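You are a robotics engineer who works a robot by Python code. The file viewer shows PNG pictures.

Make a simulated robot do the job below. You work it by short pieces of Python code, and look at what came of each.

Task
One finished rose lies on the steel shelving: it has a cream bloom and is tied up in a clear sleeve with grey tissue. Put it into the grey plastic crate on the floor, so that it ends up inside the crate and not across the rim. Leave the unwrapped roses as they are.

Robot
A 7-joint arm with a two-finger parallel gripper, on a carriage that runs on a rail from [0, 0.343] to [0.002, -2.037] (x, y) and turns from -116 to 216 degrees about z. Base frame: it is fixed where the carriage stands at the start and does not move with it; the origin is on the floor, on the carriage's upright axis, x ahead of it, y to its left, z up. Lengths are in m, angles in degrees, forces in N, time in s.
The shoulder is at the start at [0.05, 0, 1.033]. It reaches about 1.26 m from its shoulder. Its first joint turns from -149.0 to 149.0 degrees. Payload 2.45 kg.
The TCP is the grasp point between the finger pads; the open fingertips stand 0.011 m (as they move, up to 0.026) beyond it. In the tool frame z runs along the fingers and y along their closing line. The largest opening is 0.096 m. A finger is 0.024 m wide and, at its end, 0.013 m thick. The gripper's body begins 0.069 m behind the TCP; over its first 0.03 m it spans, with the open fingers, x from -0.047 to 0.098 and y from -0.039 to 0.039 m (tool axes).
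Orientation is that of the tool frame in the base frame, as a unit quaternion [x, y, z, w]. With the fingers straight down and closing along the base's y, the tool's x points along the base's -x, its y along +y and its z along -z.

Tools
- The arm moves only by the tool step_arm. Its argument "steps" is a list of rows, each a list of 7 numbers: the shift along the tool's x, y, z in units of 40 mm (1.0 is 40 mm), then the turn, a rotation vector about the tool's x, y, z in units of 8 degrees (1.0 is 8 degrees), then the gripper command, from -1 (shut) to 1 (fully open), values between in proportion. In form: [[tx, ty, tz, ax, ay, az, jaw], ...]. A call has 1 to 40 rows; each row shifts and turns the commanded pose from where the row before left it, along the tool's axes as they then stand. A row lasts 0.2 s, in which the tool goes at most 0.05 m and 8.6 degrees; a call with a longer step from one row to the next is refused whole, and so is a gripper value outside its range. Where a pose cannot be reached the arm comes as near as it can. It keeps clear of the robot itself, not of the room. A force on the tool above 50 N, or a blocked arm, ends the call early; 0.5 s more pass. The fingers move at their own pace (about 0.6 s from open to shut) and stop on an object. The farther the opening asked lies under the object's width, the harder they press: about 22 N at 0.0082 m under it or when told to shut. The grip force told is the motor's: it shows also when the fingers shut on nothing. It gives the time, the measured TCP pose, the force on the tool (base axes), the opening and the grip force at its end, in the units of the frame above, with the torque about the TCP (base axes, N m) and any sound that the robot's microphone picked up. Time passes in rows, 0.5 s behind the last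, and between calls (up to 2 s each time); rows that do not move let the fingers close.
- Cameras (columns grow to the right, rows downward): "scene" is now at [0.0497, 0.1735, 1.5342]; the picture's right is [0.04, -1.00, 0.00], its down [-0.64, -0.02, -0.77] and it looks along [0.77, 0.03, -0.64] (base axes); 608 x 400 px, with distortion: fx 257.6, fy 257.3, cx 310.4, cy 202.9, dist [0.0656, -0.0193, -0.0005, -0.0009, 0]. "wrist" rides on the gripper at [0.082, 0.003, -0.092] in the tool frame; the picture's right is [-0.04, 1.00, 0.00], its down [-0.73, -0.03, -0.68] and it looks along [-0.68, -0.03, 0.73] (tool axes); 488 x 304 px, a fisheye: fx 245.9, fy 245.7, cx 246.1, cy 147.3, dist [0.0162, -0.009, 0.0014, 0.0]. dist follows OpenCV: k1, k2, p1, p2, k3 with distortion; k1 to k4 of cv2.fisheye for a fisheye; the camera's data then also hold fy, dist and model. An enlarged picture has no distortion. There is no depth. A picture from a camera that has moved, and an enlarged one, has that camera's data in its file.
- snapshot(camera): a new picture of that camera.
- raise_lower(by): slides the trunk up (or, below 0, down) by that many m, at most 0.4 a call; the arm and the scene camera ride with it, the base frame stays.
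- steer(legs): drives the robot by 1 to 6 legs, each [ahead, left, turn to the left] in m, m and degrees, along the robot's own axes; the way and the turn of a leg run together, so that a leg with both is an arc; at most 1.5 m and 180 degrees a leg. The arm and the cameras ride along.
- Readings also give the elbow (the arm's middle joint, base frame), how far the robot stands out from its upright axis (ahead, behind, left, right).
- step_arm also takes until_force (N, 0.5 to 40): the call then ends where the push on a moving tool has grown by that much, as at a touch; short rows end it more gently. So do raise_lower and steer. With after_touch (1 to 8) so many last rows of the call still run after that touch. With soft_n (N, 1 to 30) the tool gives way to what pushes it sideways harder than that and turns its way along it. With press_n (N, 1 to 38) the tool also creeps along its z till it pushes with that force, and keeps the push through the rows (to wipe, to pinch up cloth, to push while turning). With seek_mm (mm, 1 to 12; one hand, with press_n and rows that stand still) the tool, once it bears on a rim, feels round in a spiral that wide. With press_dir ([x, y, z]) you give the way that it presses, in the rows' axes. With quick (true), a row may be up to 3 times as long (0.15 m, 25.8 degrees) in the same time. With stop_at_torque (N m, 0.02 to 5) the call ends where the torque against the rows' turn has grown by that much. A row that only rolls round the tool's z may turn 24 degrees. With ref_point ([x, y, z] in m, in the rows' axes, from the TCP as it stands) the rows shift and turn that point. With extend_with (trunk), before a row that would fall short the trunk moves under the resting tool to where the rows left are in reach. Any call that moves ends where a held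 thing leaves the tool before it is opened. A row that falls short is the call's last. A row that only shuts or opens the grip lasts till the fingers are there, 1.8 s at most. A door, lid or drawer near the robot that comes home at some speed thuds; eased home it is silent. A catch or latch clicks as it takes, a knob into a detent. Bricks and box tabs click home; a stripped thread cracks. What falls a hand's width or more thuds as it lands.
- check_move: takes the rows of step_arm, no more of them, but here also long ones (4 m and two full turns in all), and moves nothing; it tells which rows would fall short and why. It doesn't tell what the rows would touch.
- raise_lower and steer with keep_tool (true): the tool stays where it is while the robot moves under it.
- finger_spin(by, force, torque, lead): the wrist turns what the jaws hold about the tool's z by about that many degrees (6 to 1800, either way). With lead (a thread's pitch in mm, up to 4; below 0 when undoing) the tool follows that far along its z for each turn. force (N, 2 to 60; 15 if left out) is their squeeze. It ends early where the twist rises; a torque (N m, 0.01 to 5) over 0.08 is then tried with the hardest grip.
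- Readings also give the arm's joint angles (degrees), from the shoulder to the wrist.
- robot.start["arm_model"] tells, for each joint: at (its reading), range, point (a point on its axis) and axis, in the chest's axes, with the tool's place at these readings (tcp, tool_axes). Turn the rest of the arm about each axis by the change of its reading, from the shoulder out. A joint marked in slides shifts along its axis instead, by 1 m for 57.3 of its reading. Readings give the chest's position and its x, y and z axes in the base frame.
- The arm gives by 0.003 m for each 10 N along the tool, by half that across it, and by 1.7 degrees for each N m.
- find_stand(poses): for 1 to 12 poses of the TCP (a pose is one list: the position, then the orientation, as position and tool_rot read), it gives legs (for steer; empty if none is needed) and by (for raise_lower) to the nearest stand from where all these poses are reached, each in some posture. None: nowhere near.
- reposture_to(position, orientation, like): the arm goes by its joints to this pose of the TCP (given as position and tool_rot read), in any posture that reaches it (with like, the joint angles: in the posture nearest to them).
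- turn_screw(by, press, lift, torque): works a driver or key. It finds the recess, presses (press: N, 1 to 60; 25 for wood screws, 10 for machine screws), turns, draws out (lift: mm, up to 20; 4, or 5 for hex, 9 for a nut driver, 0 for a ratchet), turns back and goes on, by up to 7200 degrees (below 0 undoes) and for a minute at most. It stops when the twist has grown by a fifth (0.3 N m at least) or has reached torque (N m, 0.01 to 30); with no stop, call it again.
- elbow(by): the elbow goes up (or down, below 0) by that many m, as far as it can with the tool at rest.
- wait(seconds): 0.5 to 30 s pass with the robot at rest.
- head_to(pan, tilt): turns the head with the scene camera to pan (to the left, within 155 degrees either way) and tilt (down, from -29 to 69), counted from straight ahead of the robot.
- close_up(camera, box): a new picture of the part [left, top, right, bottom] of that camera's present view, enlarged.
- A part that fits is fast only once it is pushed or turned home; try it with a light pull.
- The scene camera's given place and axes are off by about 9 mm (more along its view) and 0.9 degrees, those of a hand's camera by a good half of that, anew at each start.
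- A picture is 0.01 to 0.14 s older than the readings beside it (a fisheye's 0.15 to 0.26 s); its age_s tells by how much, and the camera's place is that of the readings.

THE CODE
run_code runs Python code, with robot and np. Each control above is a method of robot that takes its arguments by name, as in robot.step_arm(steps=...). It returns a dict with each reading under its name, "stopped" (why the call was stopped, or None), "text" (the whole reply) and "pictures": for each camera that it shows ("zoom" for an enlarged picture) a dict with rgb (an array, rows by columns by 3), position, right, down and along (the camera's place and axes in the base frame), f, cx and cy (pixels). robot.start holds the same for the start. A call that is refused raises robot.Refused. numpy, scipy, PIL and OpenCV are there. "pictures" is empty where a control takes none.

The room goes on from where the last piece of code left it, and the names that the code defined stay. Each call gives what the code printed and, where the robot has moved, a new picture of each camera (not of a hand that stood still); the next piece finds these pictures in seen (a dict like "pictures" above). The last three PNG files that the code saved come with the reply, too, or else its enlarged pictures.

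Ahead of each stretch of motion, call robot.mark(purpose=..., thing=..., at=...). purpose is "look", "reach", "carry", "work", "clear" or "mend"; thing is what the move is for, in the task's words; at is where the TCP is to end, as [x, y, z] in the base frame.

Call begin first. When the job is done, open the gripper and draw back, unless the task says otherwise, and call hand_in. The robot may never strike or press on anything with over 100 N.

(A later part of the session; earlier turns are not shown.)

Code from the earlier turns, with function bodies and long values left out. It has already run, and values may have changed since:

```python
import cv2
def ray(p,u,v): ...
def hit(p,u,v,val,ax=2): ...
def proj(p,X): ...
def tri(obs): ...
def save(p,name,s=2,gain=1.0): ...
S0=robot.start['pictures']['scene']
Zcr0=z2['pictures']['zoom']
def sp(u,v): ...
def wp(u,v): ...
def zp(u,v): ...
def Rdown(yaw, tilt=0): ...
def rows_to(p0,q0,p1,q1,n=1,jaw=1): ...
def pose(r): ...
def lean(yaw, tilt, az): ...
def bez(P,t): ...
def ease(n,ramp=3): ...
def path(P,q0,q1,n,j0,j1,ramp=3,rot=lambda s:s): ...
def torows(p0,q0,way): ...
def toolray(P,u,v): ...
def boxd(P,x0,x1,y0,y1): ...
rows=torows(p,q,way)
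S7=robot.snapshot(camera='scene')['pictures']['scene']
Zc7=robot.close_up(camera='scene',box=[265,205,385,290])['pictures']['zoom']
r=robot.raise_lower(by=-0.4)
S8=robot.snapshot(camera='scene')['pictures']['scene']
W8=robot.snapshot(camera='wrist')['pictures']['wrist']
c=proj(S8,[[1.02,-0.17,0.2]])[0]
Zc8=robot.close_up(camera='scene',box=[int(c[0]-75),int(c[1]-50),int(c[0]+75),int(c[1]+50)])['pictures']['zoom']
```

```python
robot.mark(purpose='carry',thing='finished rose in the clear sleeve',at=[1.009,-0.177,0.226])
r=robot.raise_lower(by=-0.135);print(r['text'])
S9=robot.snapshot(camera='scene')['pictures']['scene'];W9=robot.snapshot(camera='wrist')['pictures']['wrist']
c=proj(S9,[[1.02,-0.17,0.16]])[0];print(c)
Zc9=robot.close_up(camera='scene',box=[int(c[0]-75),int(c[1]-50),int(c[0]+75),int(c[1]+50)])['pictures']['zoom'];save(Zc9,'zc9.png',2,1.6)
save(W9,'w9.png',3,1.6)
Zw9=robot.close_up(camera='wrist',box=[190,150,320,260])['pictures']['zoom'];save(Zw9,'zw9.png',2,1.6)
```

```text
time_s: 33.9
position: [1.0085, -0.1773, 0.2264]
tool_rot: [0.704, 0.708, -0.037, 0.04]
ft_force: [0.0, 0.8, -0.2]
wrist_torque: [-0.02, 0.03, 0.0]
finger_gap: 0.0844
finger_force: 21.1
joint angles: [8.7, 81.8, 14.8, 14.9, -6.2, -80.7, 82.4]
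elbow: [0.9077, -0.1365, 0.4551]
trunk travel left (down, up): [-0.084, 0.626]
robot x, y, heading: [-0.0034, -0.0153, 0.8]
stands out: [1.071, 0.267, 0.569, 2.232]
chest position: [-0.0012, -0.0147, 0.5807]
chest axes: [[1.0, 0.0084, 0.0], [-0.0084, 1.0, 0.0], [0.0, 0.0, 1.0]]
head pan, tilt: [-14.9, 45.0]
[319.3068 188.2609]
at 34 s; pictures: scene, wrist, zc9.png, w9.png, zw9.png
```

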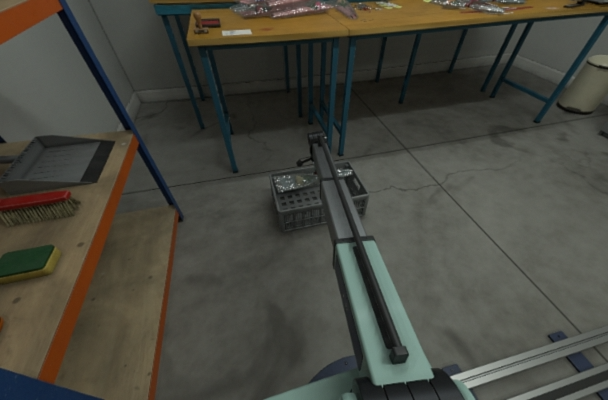

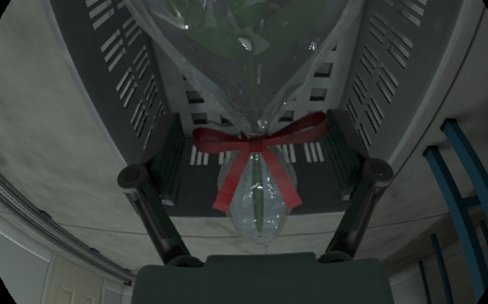

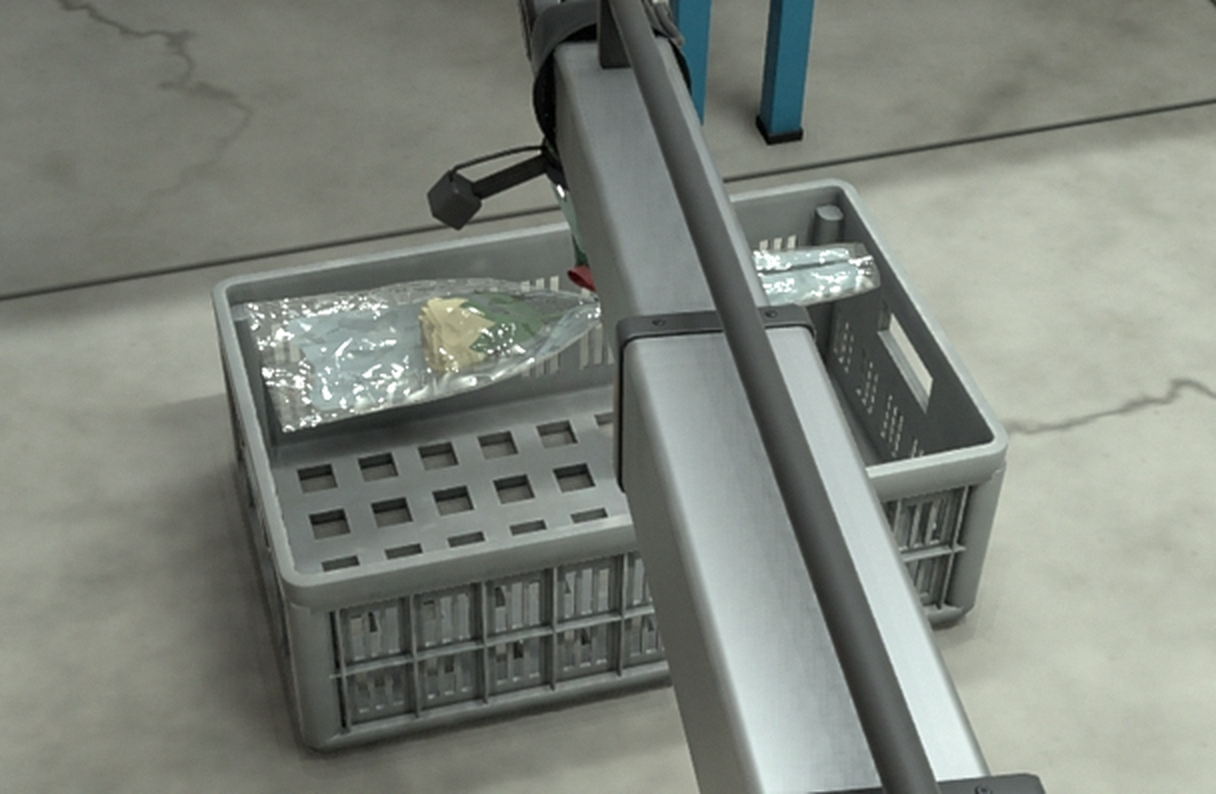

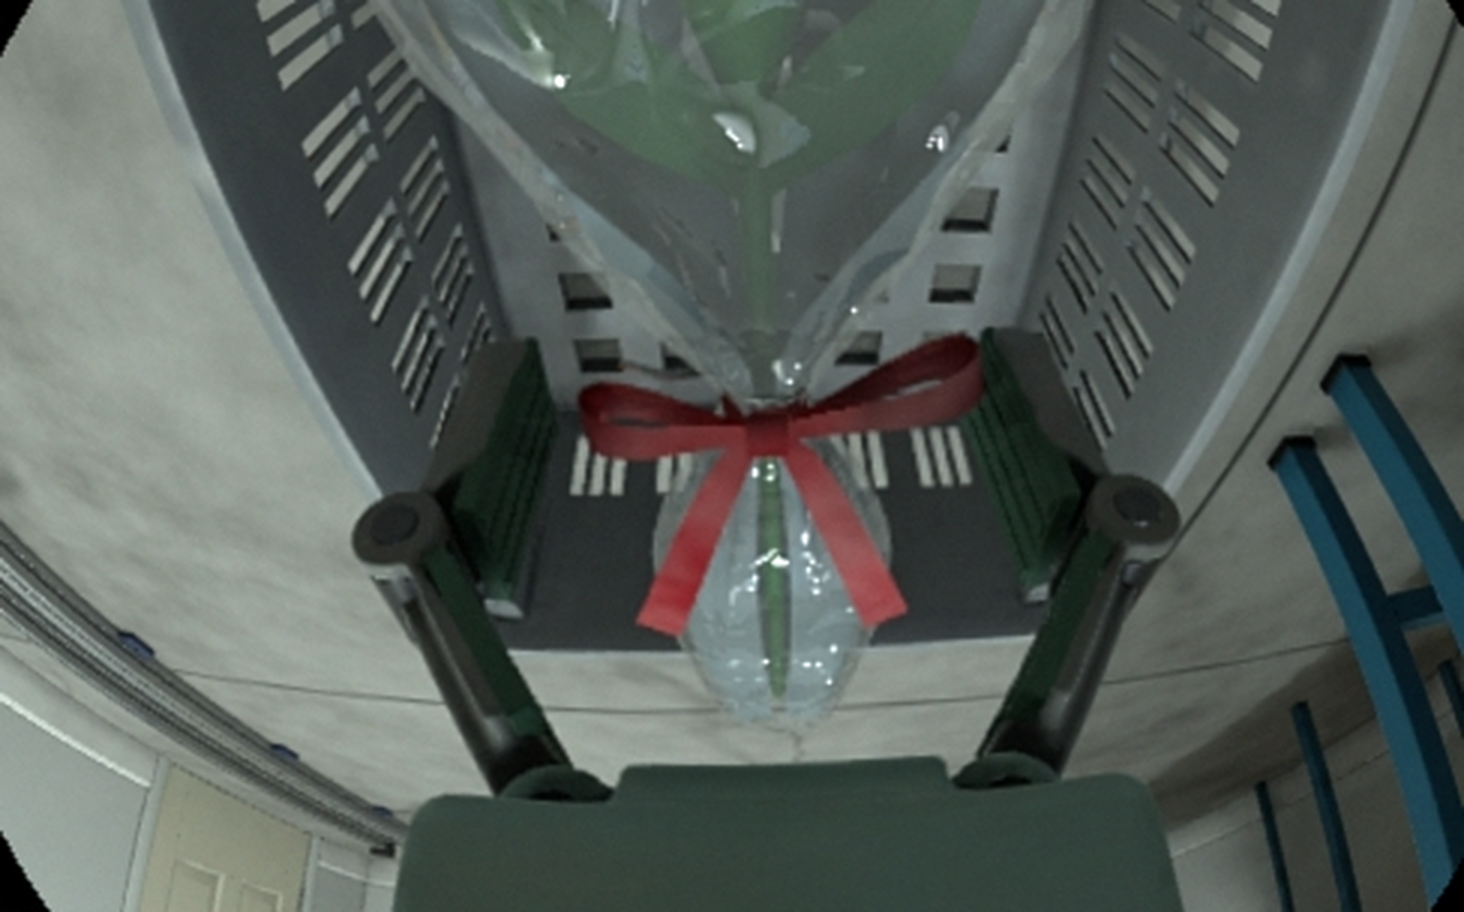

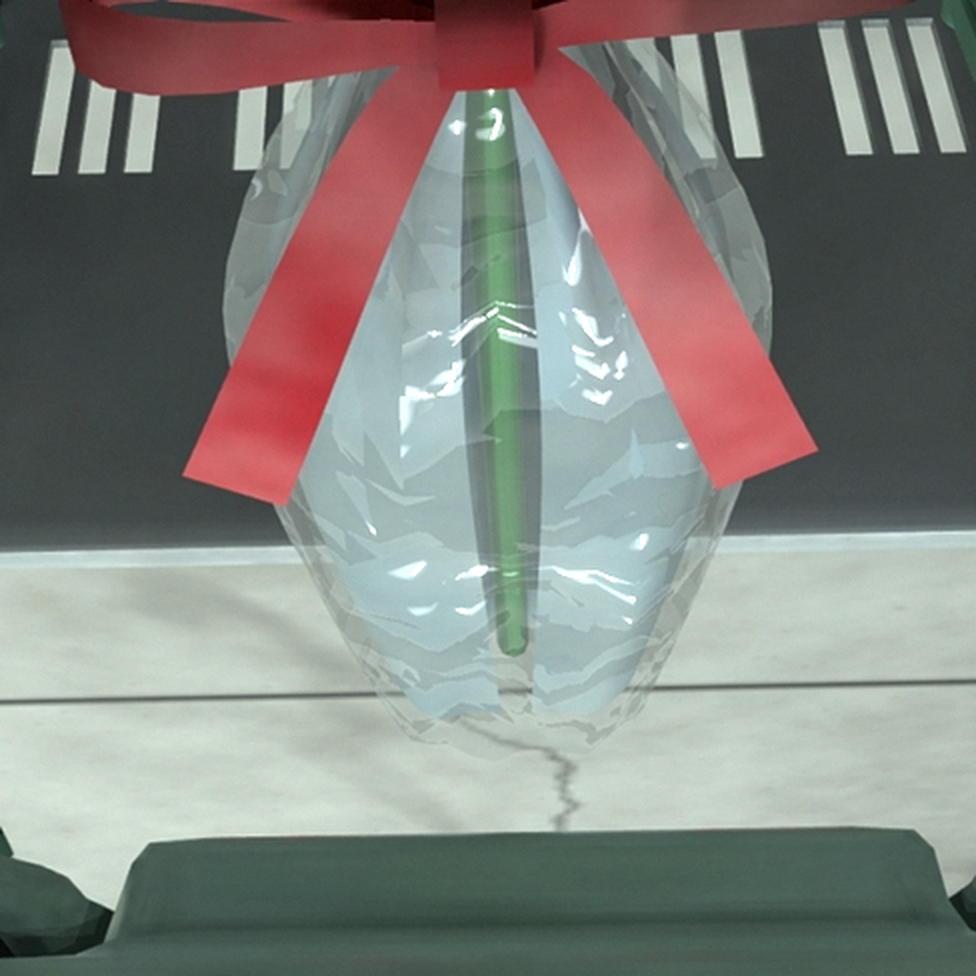

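```python
p,q=pose(r)
h=0.166
print('inner rim L',[hit(Zc9,*zp(*uv),h) for uv in [(226,292),(258,428),(293,565)]])
print('inner rim R',[hit(Zc9,*zp(*uv),h) for uv in [(845,190),(920,315),(992,436)]])
for hh in (0.203,0.213,0.223):
    print(hh,'mouth',hit(Zc9,*zp(243,304),hh),hit(Zc9,*zp(284,431),hh),'tail',hit(Zc9,*zp(866,243),hh),hit(Zc9,*zp(881,284),hh))
# rim line from the two wrist views, in the y-z plane
def yz(P,u,v):
    o,d=ray(P,u,v);return o[1:],d[1:]
a,da=yz(W8,*wp(900,430));b,db=yz(Zw9,*zp(900,552))
t=np.linalg.solve(np.c_[da,-db],b-a);print('outer rim y,z',a+t[0]*da)
print('inner rim',hit(Zw9,*zp(900,533),(a+t[0]*da)[1]),hit(Zw9,*zp(100,549),(a+t[0]*da)[1]))
print('floor holes',hit(W9,*wp(598,355),0.012),hit(W9,*wp(586,290),0.012),hit(W9,*wp(955,283),0.012),hit(W9,*wp(970,209),0.012),'wall foot',hit(W9,*wp(565,408),0.012))
print('hole z',tri([(Zc7,*zp(260,423)),(Zc9,*zp(316,478))]))
print(q.apply([-1,0,0]),q.apply([0,1,0]))
```

```text
inner rim L [array([1.1888, 0.0637, 0.166 ]), array([1.0432, 0.0639, 0.166 ]), array([0.9151, 0.0623, 0.166 ])]
inner rim R [array([ 1.1936, -0.3998,  0.166 ]), array([ 1.0433, -0.399 ,  0.166 ]), array([ 0.9161, -0.398 ,  0.166 ])]
0.203 mouth [1.1265 0.0573 0.203 ] [0.9955 0.0513 0.203 ] tail [ 1.0849 -0.3706  0.203 ] [ 1.0399 -0.3642  0.203 ]
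0.213 mouth [1.1141 0.0581 0.213 ] [0.9846 0.0522 0.213 ] tail [ 1.0729 -0.3648  0.213 ] [ 1.0284 -0.3585  0.213 ]
0.223 mouth [1.1016 0.059  0.223 ] [0.9736 0.0531 0.223 ] tail [ 1.061  -0.3591  0.223 ] [ 1.0169 -0.3529  0.223 ]
outer rim y,z [-0.388   0.1748]
inner rim [ 1.092  -0.3798  0.1748] [ 0.9438 -0.3782  0.1748]
floor holes [ 0.9281 -0.3505  0.012 ] [ 0.9293 -0.3057  0.012 ] [ 1.1176 -0.3079  0.012 ] [ 1.1183 -0.2633  0.012 ] wall foot [ 0.9008 -0.3911  0.012 ]
hole z (array([1.1483, 0.0191, 0.0113]), [8.918504002255175e-05, 8.918504002256277e-05])
[ 0.0054 -0.9941  0.1088] [1.     0.0059 0.0039]
at 34 s; pictures: none, as the robot has not moved
```

```python
p,q=pose(r)
goal=np.array([1.014,-0.1865,0.064])
way=path([p,[1.013,-0.189,0.222],[1.014,-0.1865,0.20],goal],q,q,10,-1,-1,ramp=4)
for w in way: print(w[0])
rows=torows(p,q,way)
chk=robot.check_move(steps=torows(p,q,way+[(goal-[0,0,0.03],q,-1)]))['text'];print(chk)
if 'every row' in chk:
    robot.mark(purpose='carry',thing='finished rose in the clear sleeve',at=[1.014,-0.1865,0.044])
    r=robot.step_arm(steps=rows);print(r['text'])
    W10=robot.snapshot(camera='wrist')['pictures']['wrist'];save(W10,'w10.png',3,1.8)
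    Zc10=robot.close_up(camera='scene',box=[int(c[0]-75),int(c[1]-50),int(c[0]+75),int(c[1]+50)])['pictures']['zoom'];save(Zc10,'zc10.png',2,1.6)
```

```text
[ 1.0098 -0.1805  0.2244]
[ 1.0117 -0.1845  0.2148]
[ 1.0128 -0.1862  0.1976]
[ 1.0135 -0.1867  0.1736]
[ 1.0138 -0.1867  0.1468]
[ 1.0139 -0.1866  0.1201]
[ 1.014  -0.1865  0.0961]
[ 1.014  -0.1865  0.0787]
[ 1.014  -0.1865  0.068 ]
[ 1.014  -0.1865  0.064 ]
every row is in reach
time_s: 36.2
position: [1.0155, -0.1865, 0.063]
tool_rot: [0.704, 0.708, -0.036, 0.041]
ft_force: [0.6, -0.2, -0.5]
wrist_torque: [0.03, -0.04, -0.01]
finger_gap: 0.0844
finger_force: 21.0
joint angles: [9.2, 72.8, 16.0, 16.1, -6.4, -71.7, 82.9]
elbow: [0.9194, -0.1477, 0.307]
joints allow a turn about the tool's z of: [90.0, -250.0]
trunk travel left (down, up): [-0.084, 0.626]
robot x, y, heading: [-0.0034, -0.0153, 0.8]
stands out: [1.077, 0.267, 0.569, 2.232]
chest position: [-0.0012, -0.0147, 0.5807]
chest axes: [[1.0, 0.0084, 0.0], [-0.0084, 1.0, 0.0], [0.0, 0.0, 1.0]]
head pan, tilt: [-14.9, 45.0]
at 36 s; pictures: scene, wrist, w10.png, zc10.png
```

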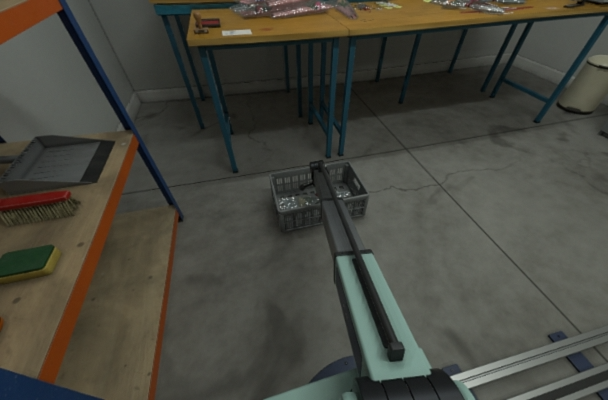

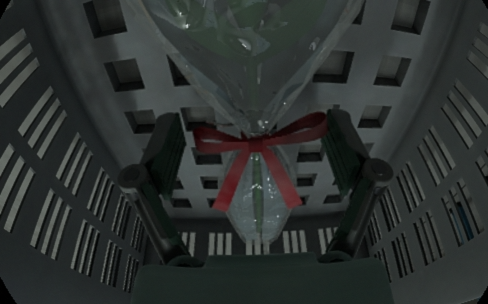

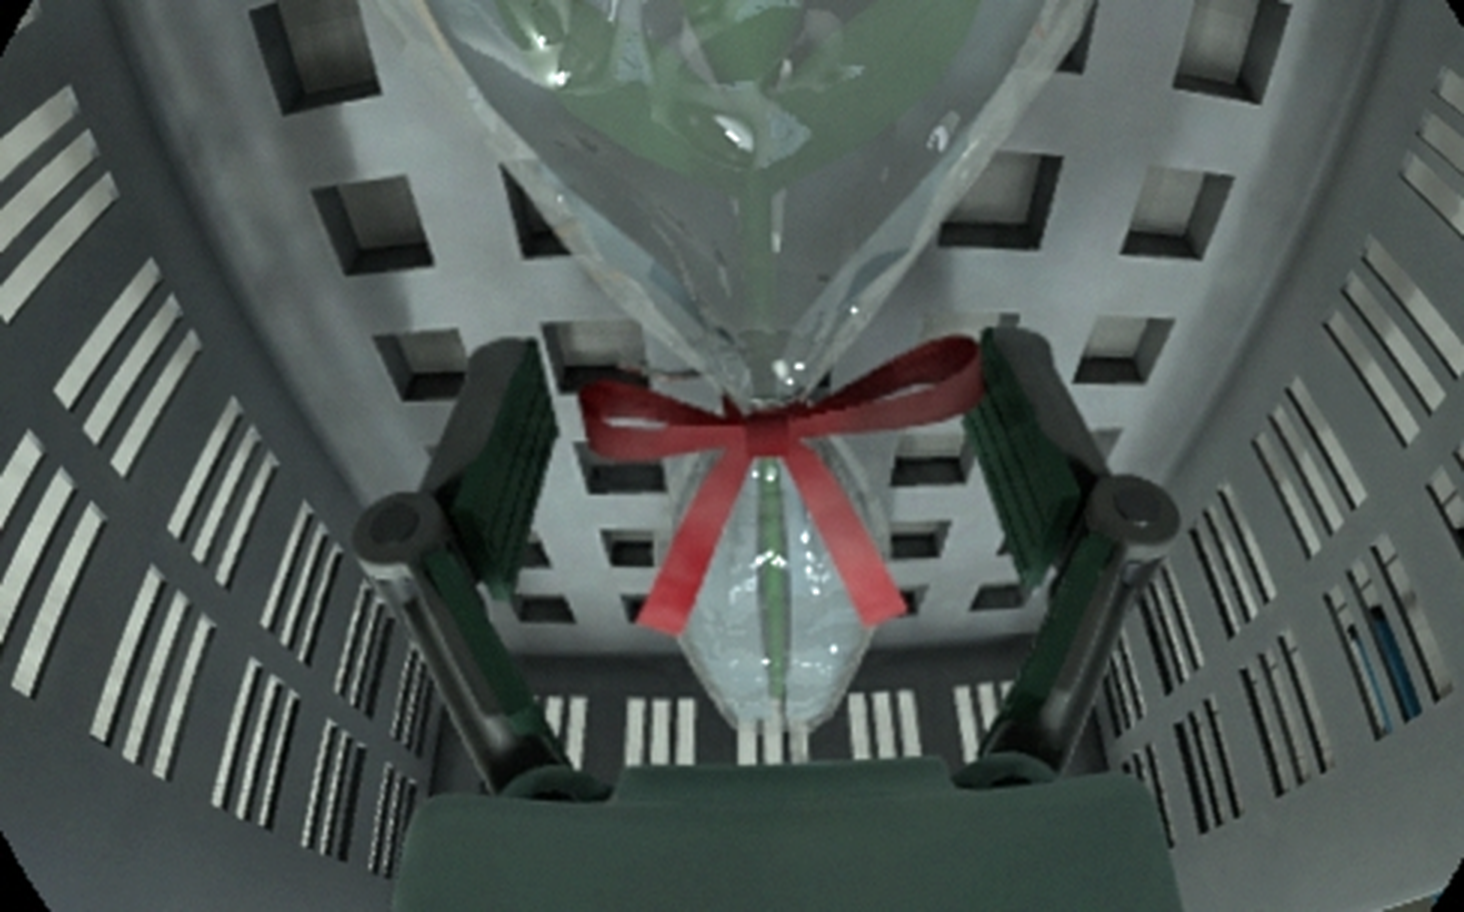

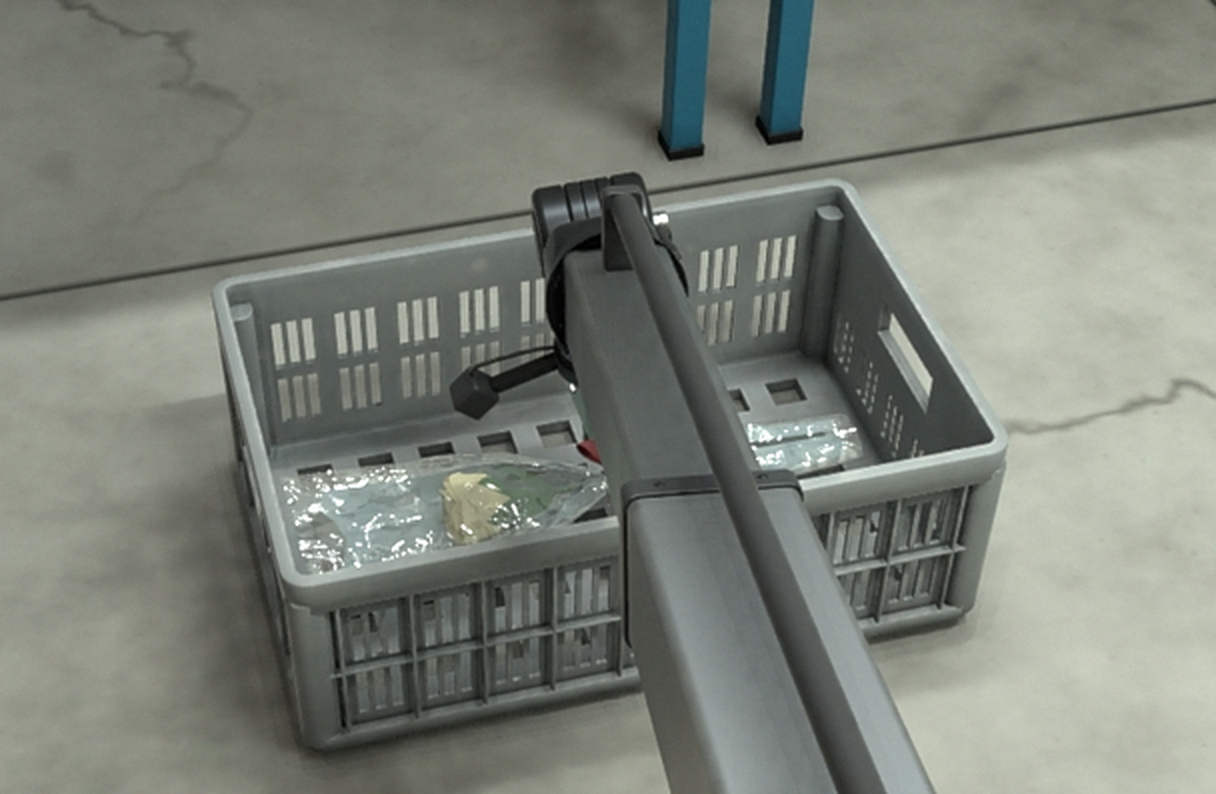

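```python
p,q=pose(r)
way=[(p-[0,0,0.004*i],q,-1) for i in range(1,7)]
robot.mark(purpose='carry',thing='finished rose in the clear sleeve',at=[1.0155,-0.1865,0.043])
r=robot.step_arm(steps=torows(p,q,way),until_force=2.5);print(r['text'])
W11=robot.snapshot(camera='wrist')['pictures']['wrist'];save(W11,'w11.png',3,1.8)
```

```text
time_s: 37.8
position: [1.0146, -0.1862, 0.039]
tool_rot: [0.704, 0.708, -0.037, 0.04]
ft_force: [-0.3, 0.9, 0.8]
wrist_torque: [-0.01, -0.03, 0.01]
finger_gap: 0.0844
finger_force: 20.6
joint angles: [9.2, 71.5, 16.2, 16.3, -6.4, -70.4, 83.1]
elbow: [0.9206, -0.1466, 0.2883]
joints allow a turn about the tool's z of: [90.0, -250.0]
trunk travel left (down, up): [-0.084, 0.626]
robot x, y, heading: [-0.0034, -0.0153, 0.8]
stands out: [1.077, 0.267, 0.569, 2.232]
chest position: [-0.0012, -0.0147, 0.5807]
chest axes: [[1.0, 0.0084, 0.0], [-0.0084, 1.0, 0.0], [0.0, 0.0, 1.0]]
head pan, tilt: [-14.9, 45.0]
at 38 s; pictures: scene, wrist, w11.png
```

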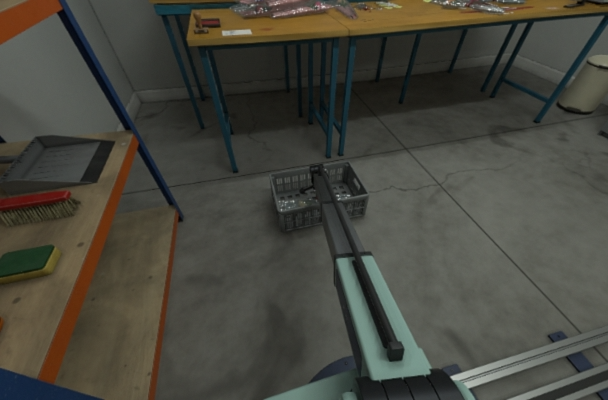

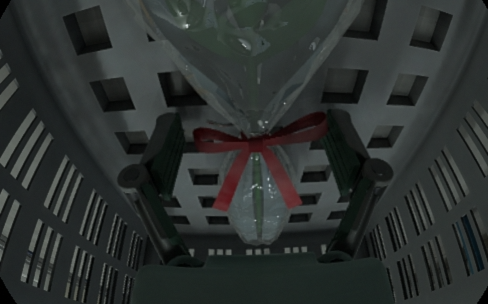

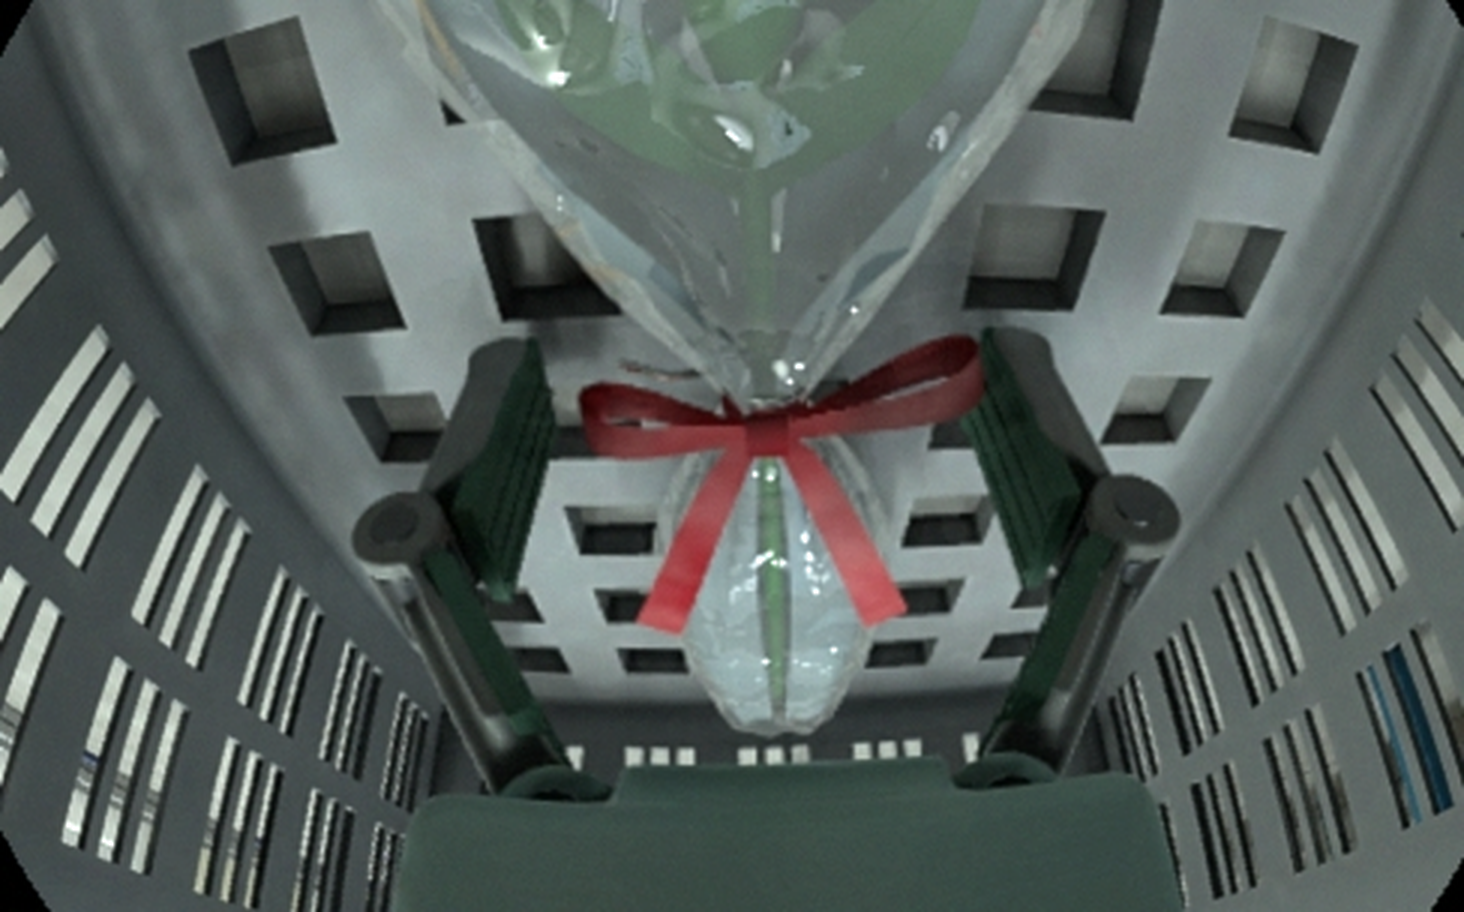

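```python
p,q=pose(r)
goal=np.array([0.995,-0.175,0.36])
way=[(p,q,1),(p,q,1)]+path([p,p+[0,0,0.2],goal],q,q,12,1,1,ramp=4)
rows=torows(p,q,way)
chk=robot.check_move(steps=rows)['text'];print(chk)
if 'every row' in chk:
    robot.mark(purpose='clear',thing='finished rose in the clear sleeve',at=[float(x) for x in goal])
    r=robot.step_arm(steps=rows);print(r['text'])
    W12=robot.snapshot(camera='wrist')['pictures']['wrist'];save(W12,'w12.png',3,1.6)
    Zc12=robot.close_up(camera='scene',box=[int(c[0]-75),int(c[1]-50),int(c[0]+75),int(c[1]+50)])['pictures']['zoom'];save(Zc12,'zc12.png',2,1.6)
    Zw12=robot.close_up(camera='wrist',box=[130,0,380,150])['pictures']['zoom'];save(Zw12,'zw12.png',2,1.6)
```

```text
every row is in reach
time_s: 41.2
position: [0.9956, -0.175, 0.3606]
tool_rot: [0.704, 0.708, -0.036, 0.041]
ft_force: [0.4, 0.1, -0.2]
wrist_torque: [0.0, 0.0, 0.02]
finger_gap: 0.0961
finger_force: 0.0
joint angles: [8.7, 89.7, 14.1, 14.2, -6.1, -88.5, 81.6]
elbow: [0.8997, -0.1365, 0.5757]
joints allow a turn about the tool's z of: [90.0, -250.0]
trunk travel left (down, up): [-0.084, 0.626]
robot x, y, heading: [-0.0034, -0.0153, 0.8]
stands out: [1.065, 0.267, 0.569, 2.232]
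chest position: [-0.0013, -0.0147, 0.5807]
chest axes: [[1.0, 0.0084, 0.0], [-0.0084, 1.0, 0.0], [0.0, 0.0, 1.0]]
head pan, tilt: [-14.9, 45.0]
at 41 s; pictures: scene, wrist, w12.png, zc12.png, zw12.png
```

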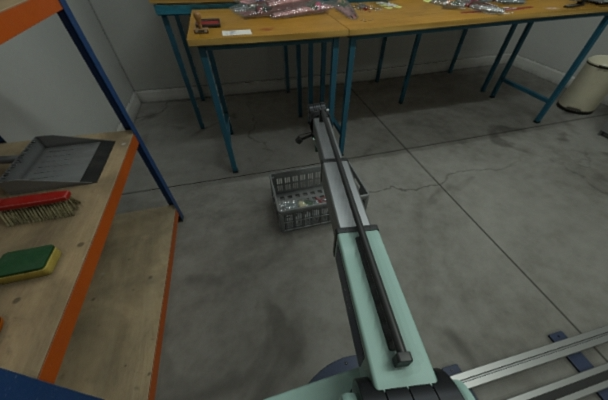

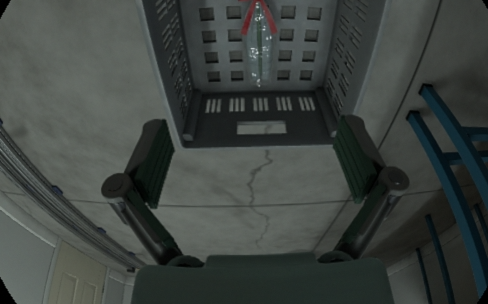

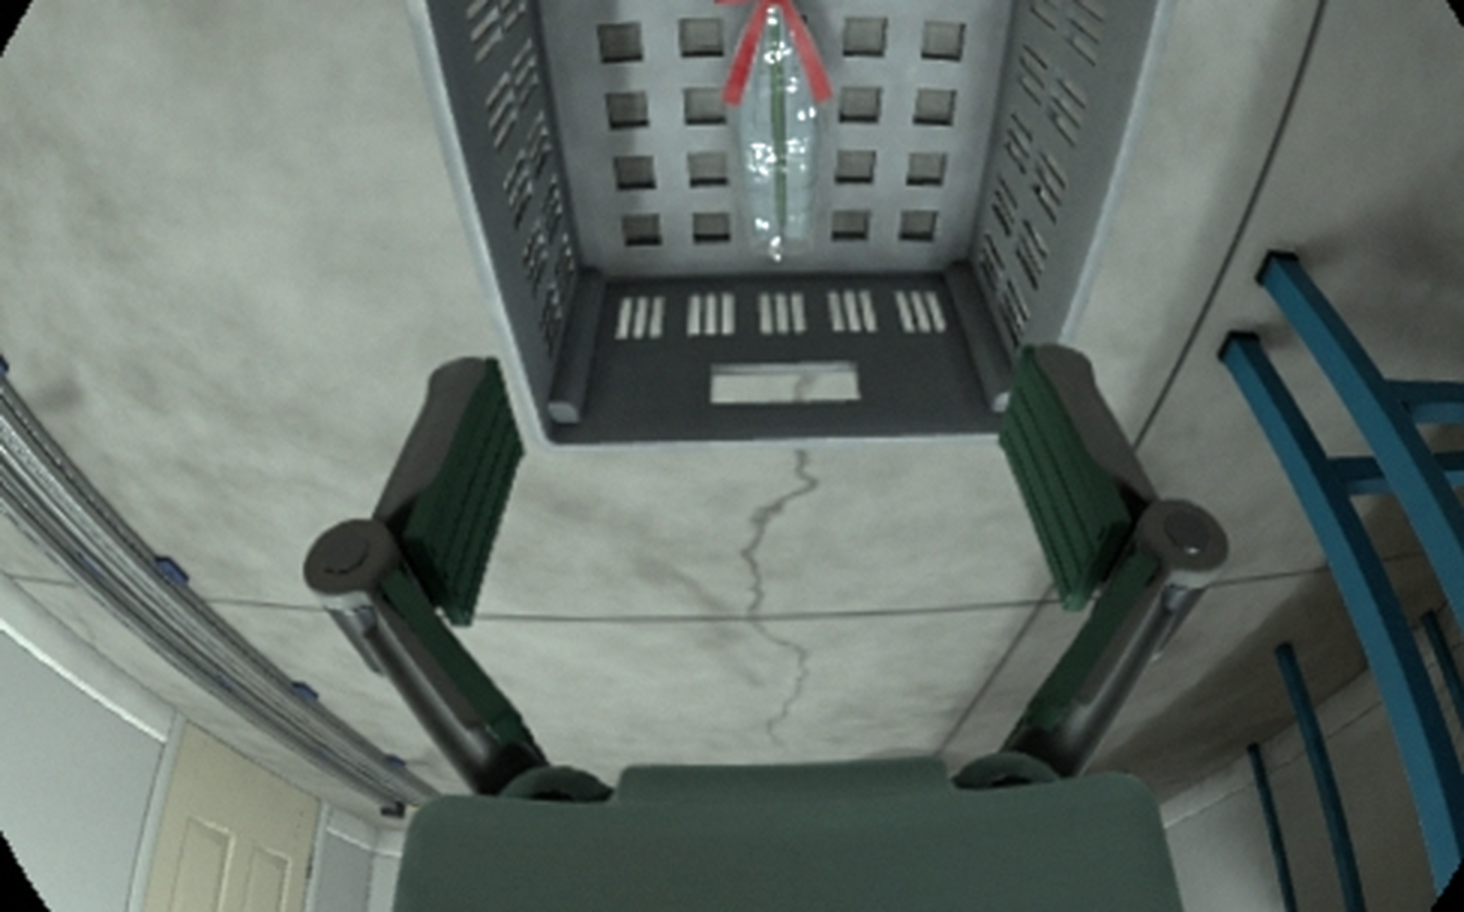

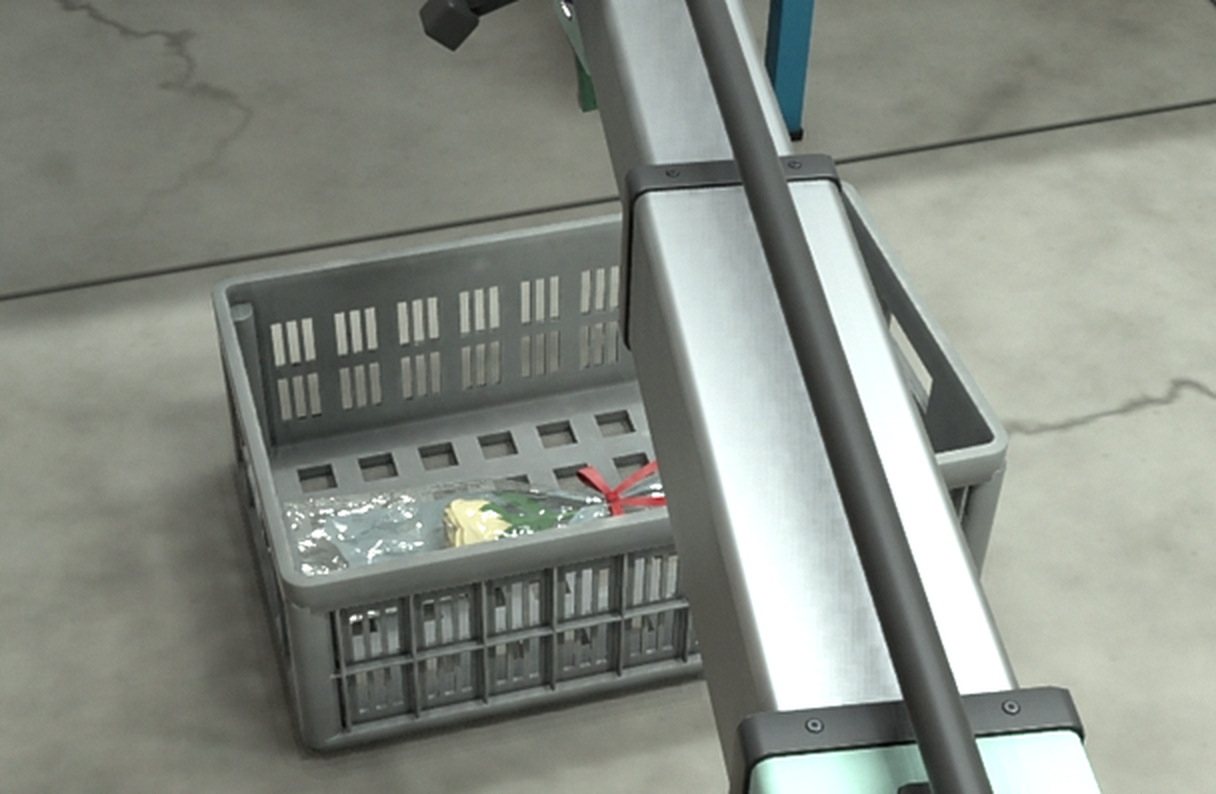

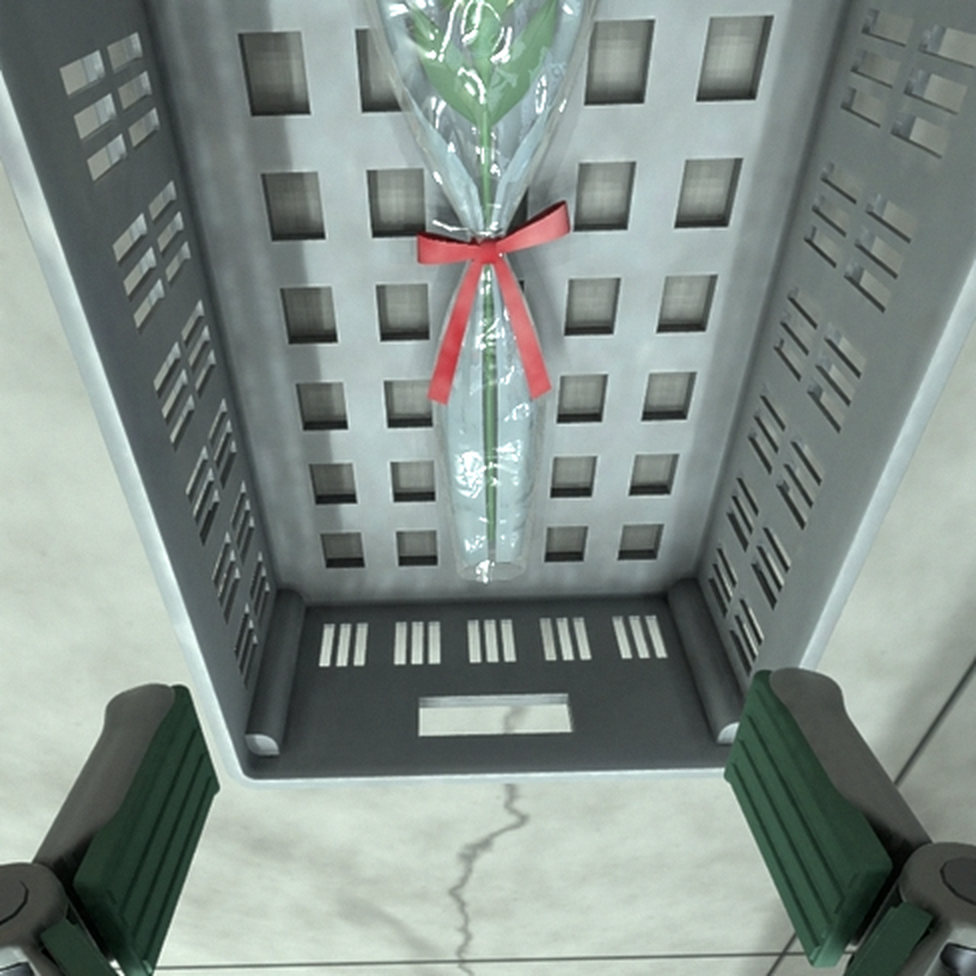

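```python
xs=np.arange(0.25,0.70,0.001);ys=np.arange(0.88,0.50,-0.001)
G=np.array([[x,y,0.962] for y in ys for x in xs])
ims=[]
for P in (S0,S7):
    uv=proj(P,G).reshape(len(ys),len(xs),2).astype(np.float32)
    ims.append(cv2.remap(P['rgb'],uv[...,0],uv[...,1],cv2.INTER_CUBIC))
save(np.hstack(ims),'cmp.png',1.5,1.4)
```

```text
at 41 s; pictures: cmp.png
```

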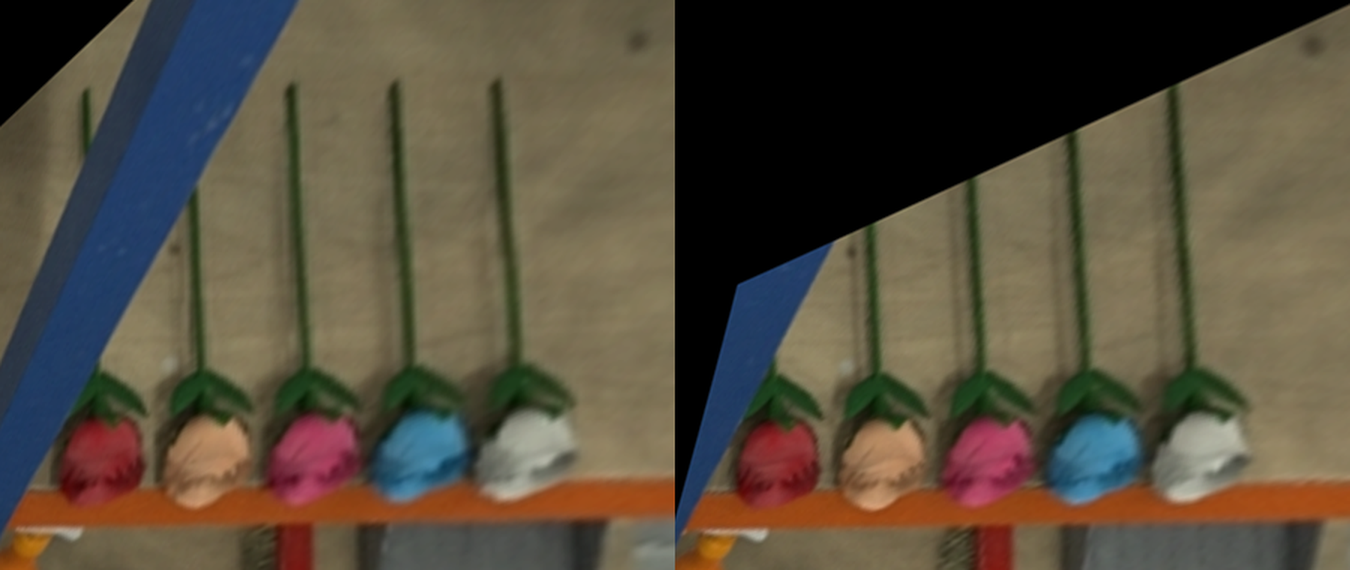

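Request:
hand_in()

```text
Handed in.
```

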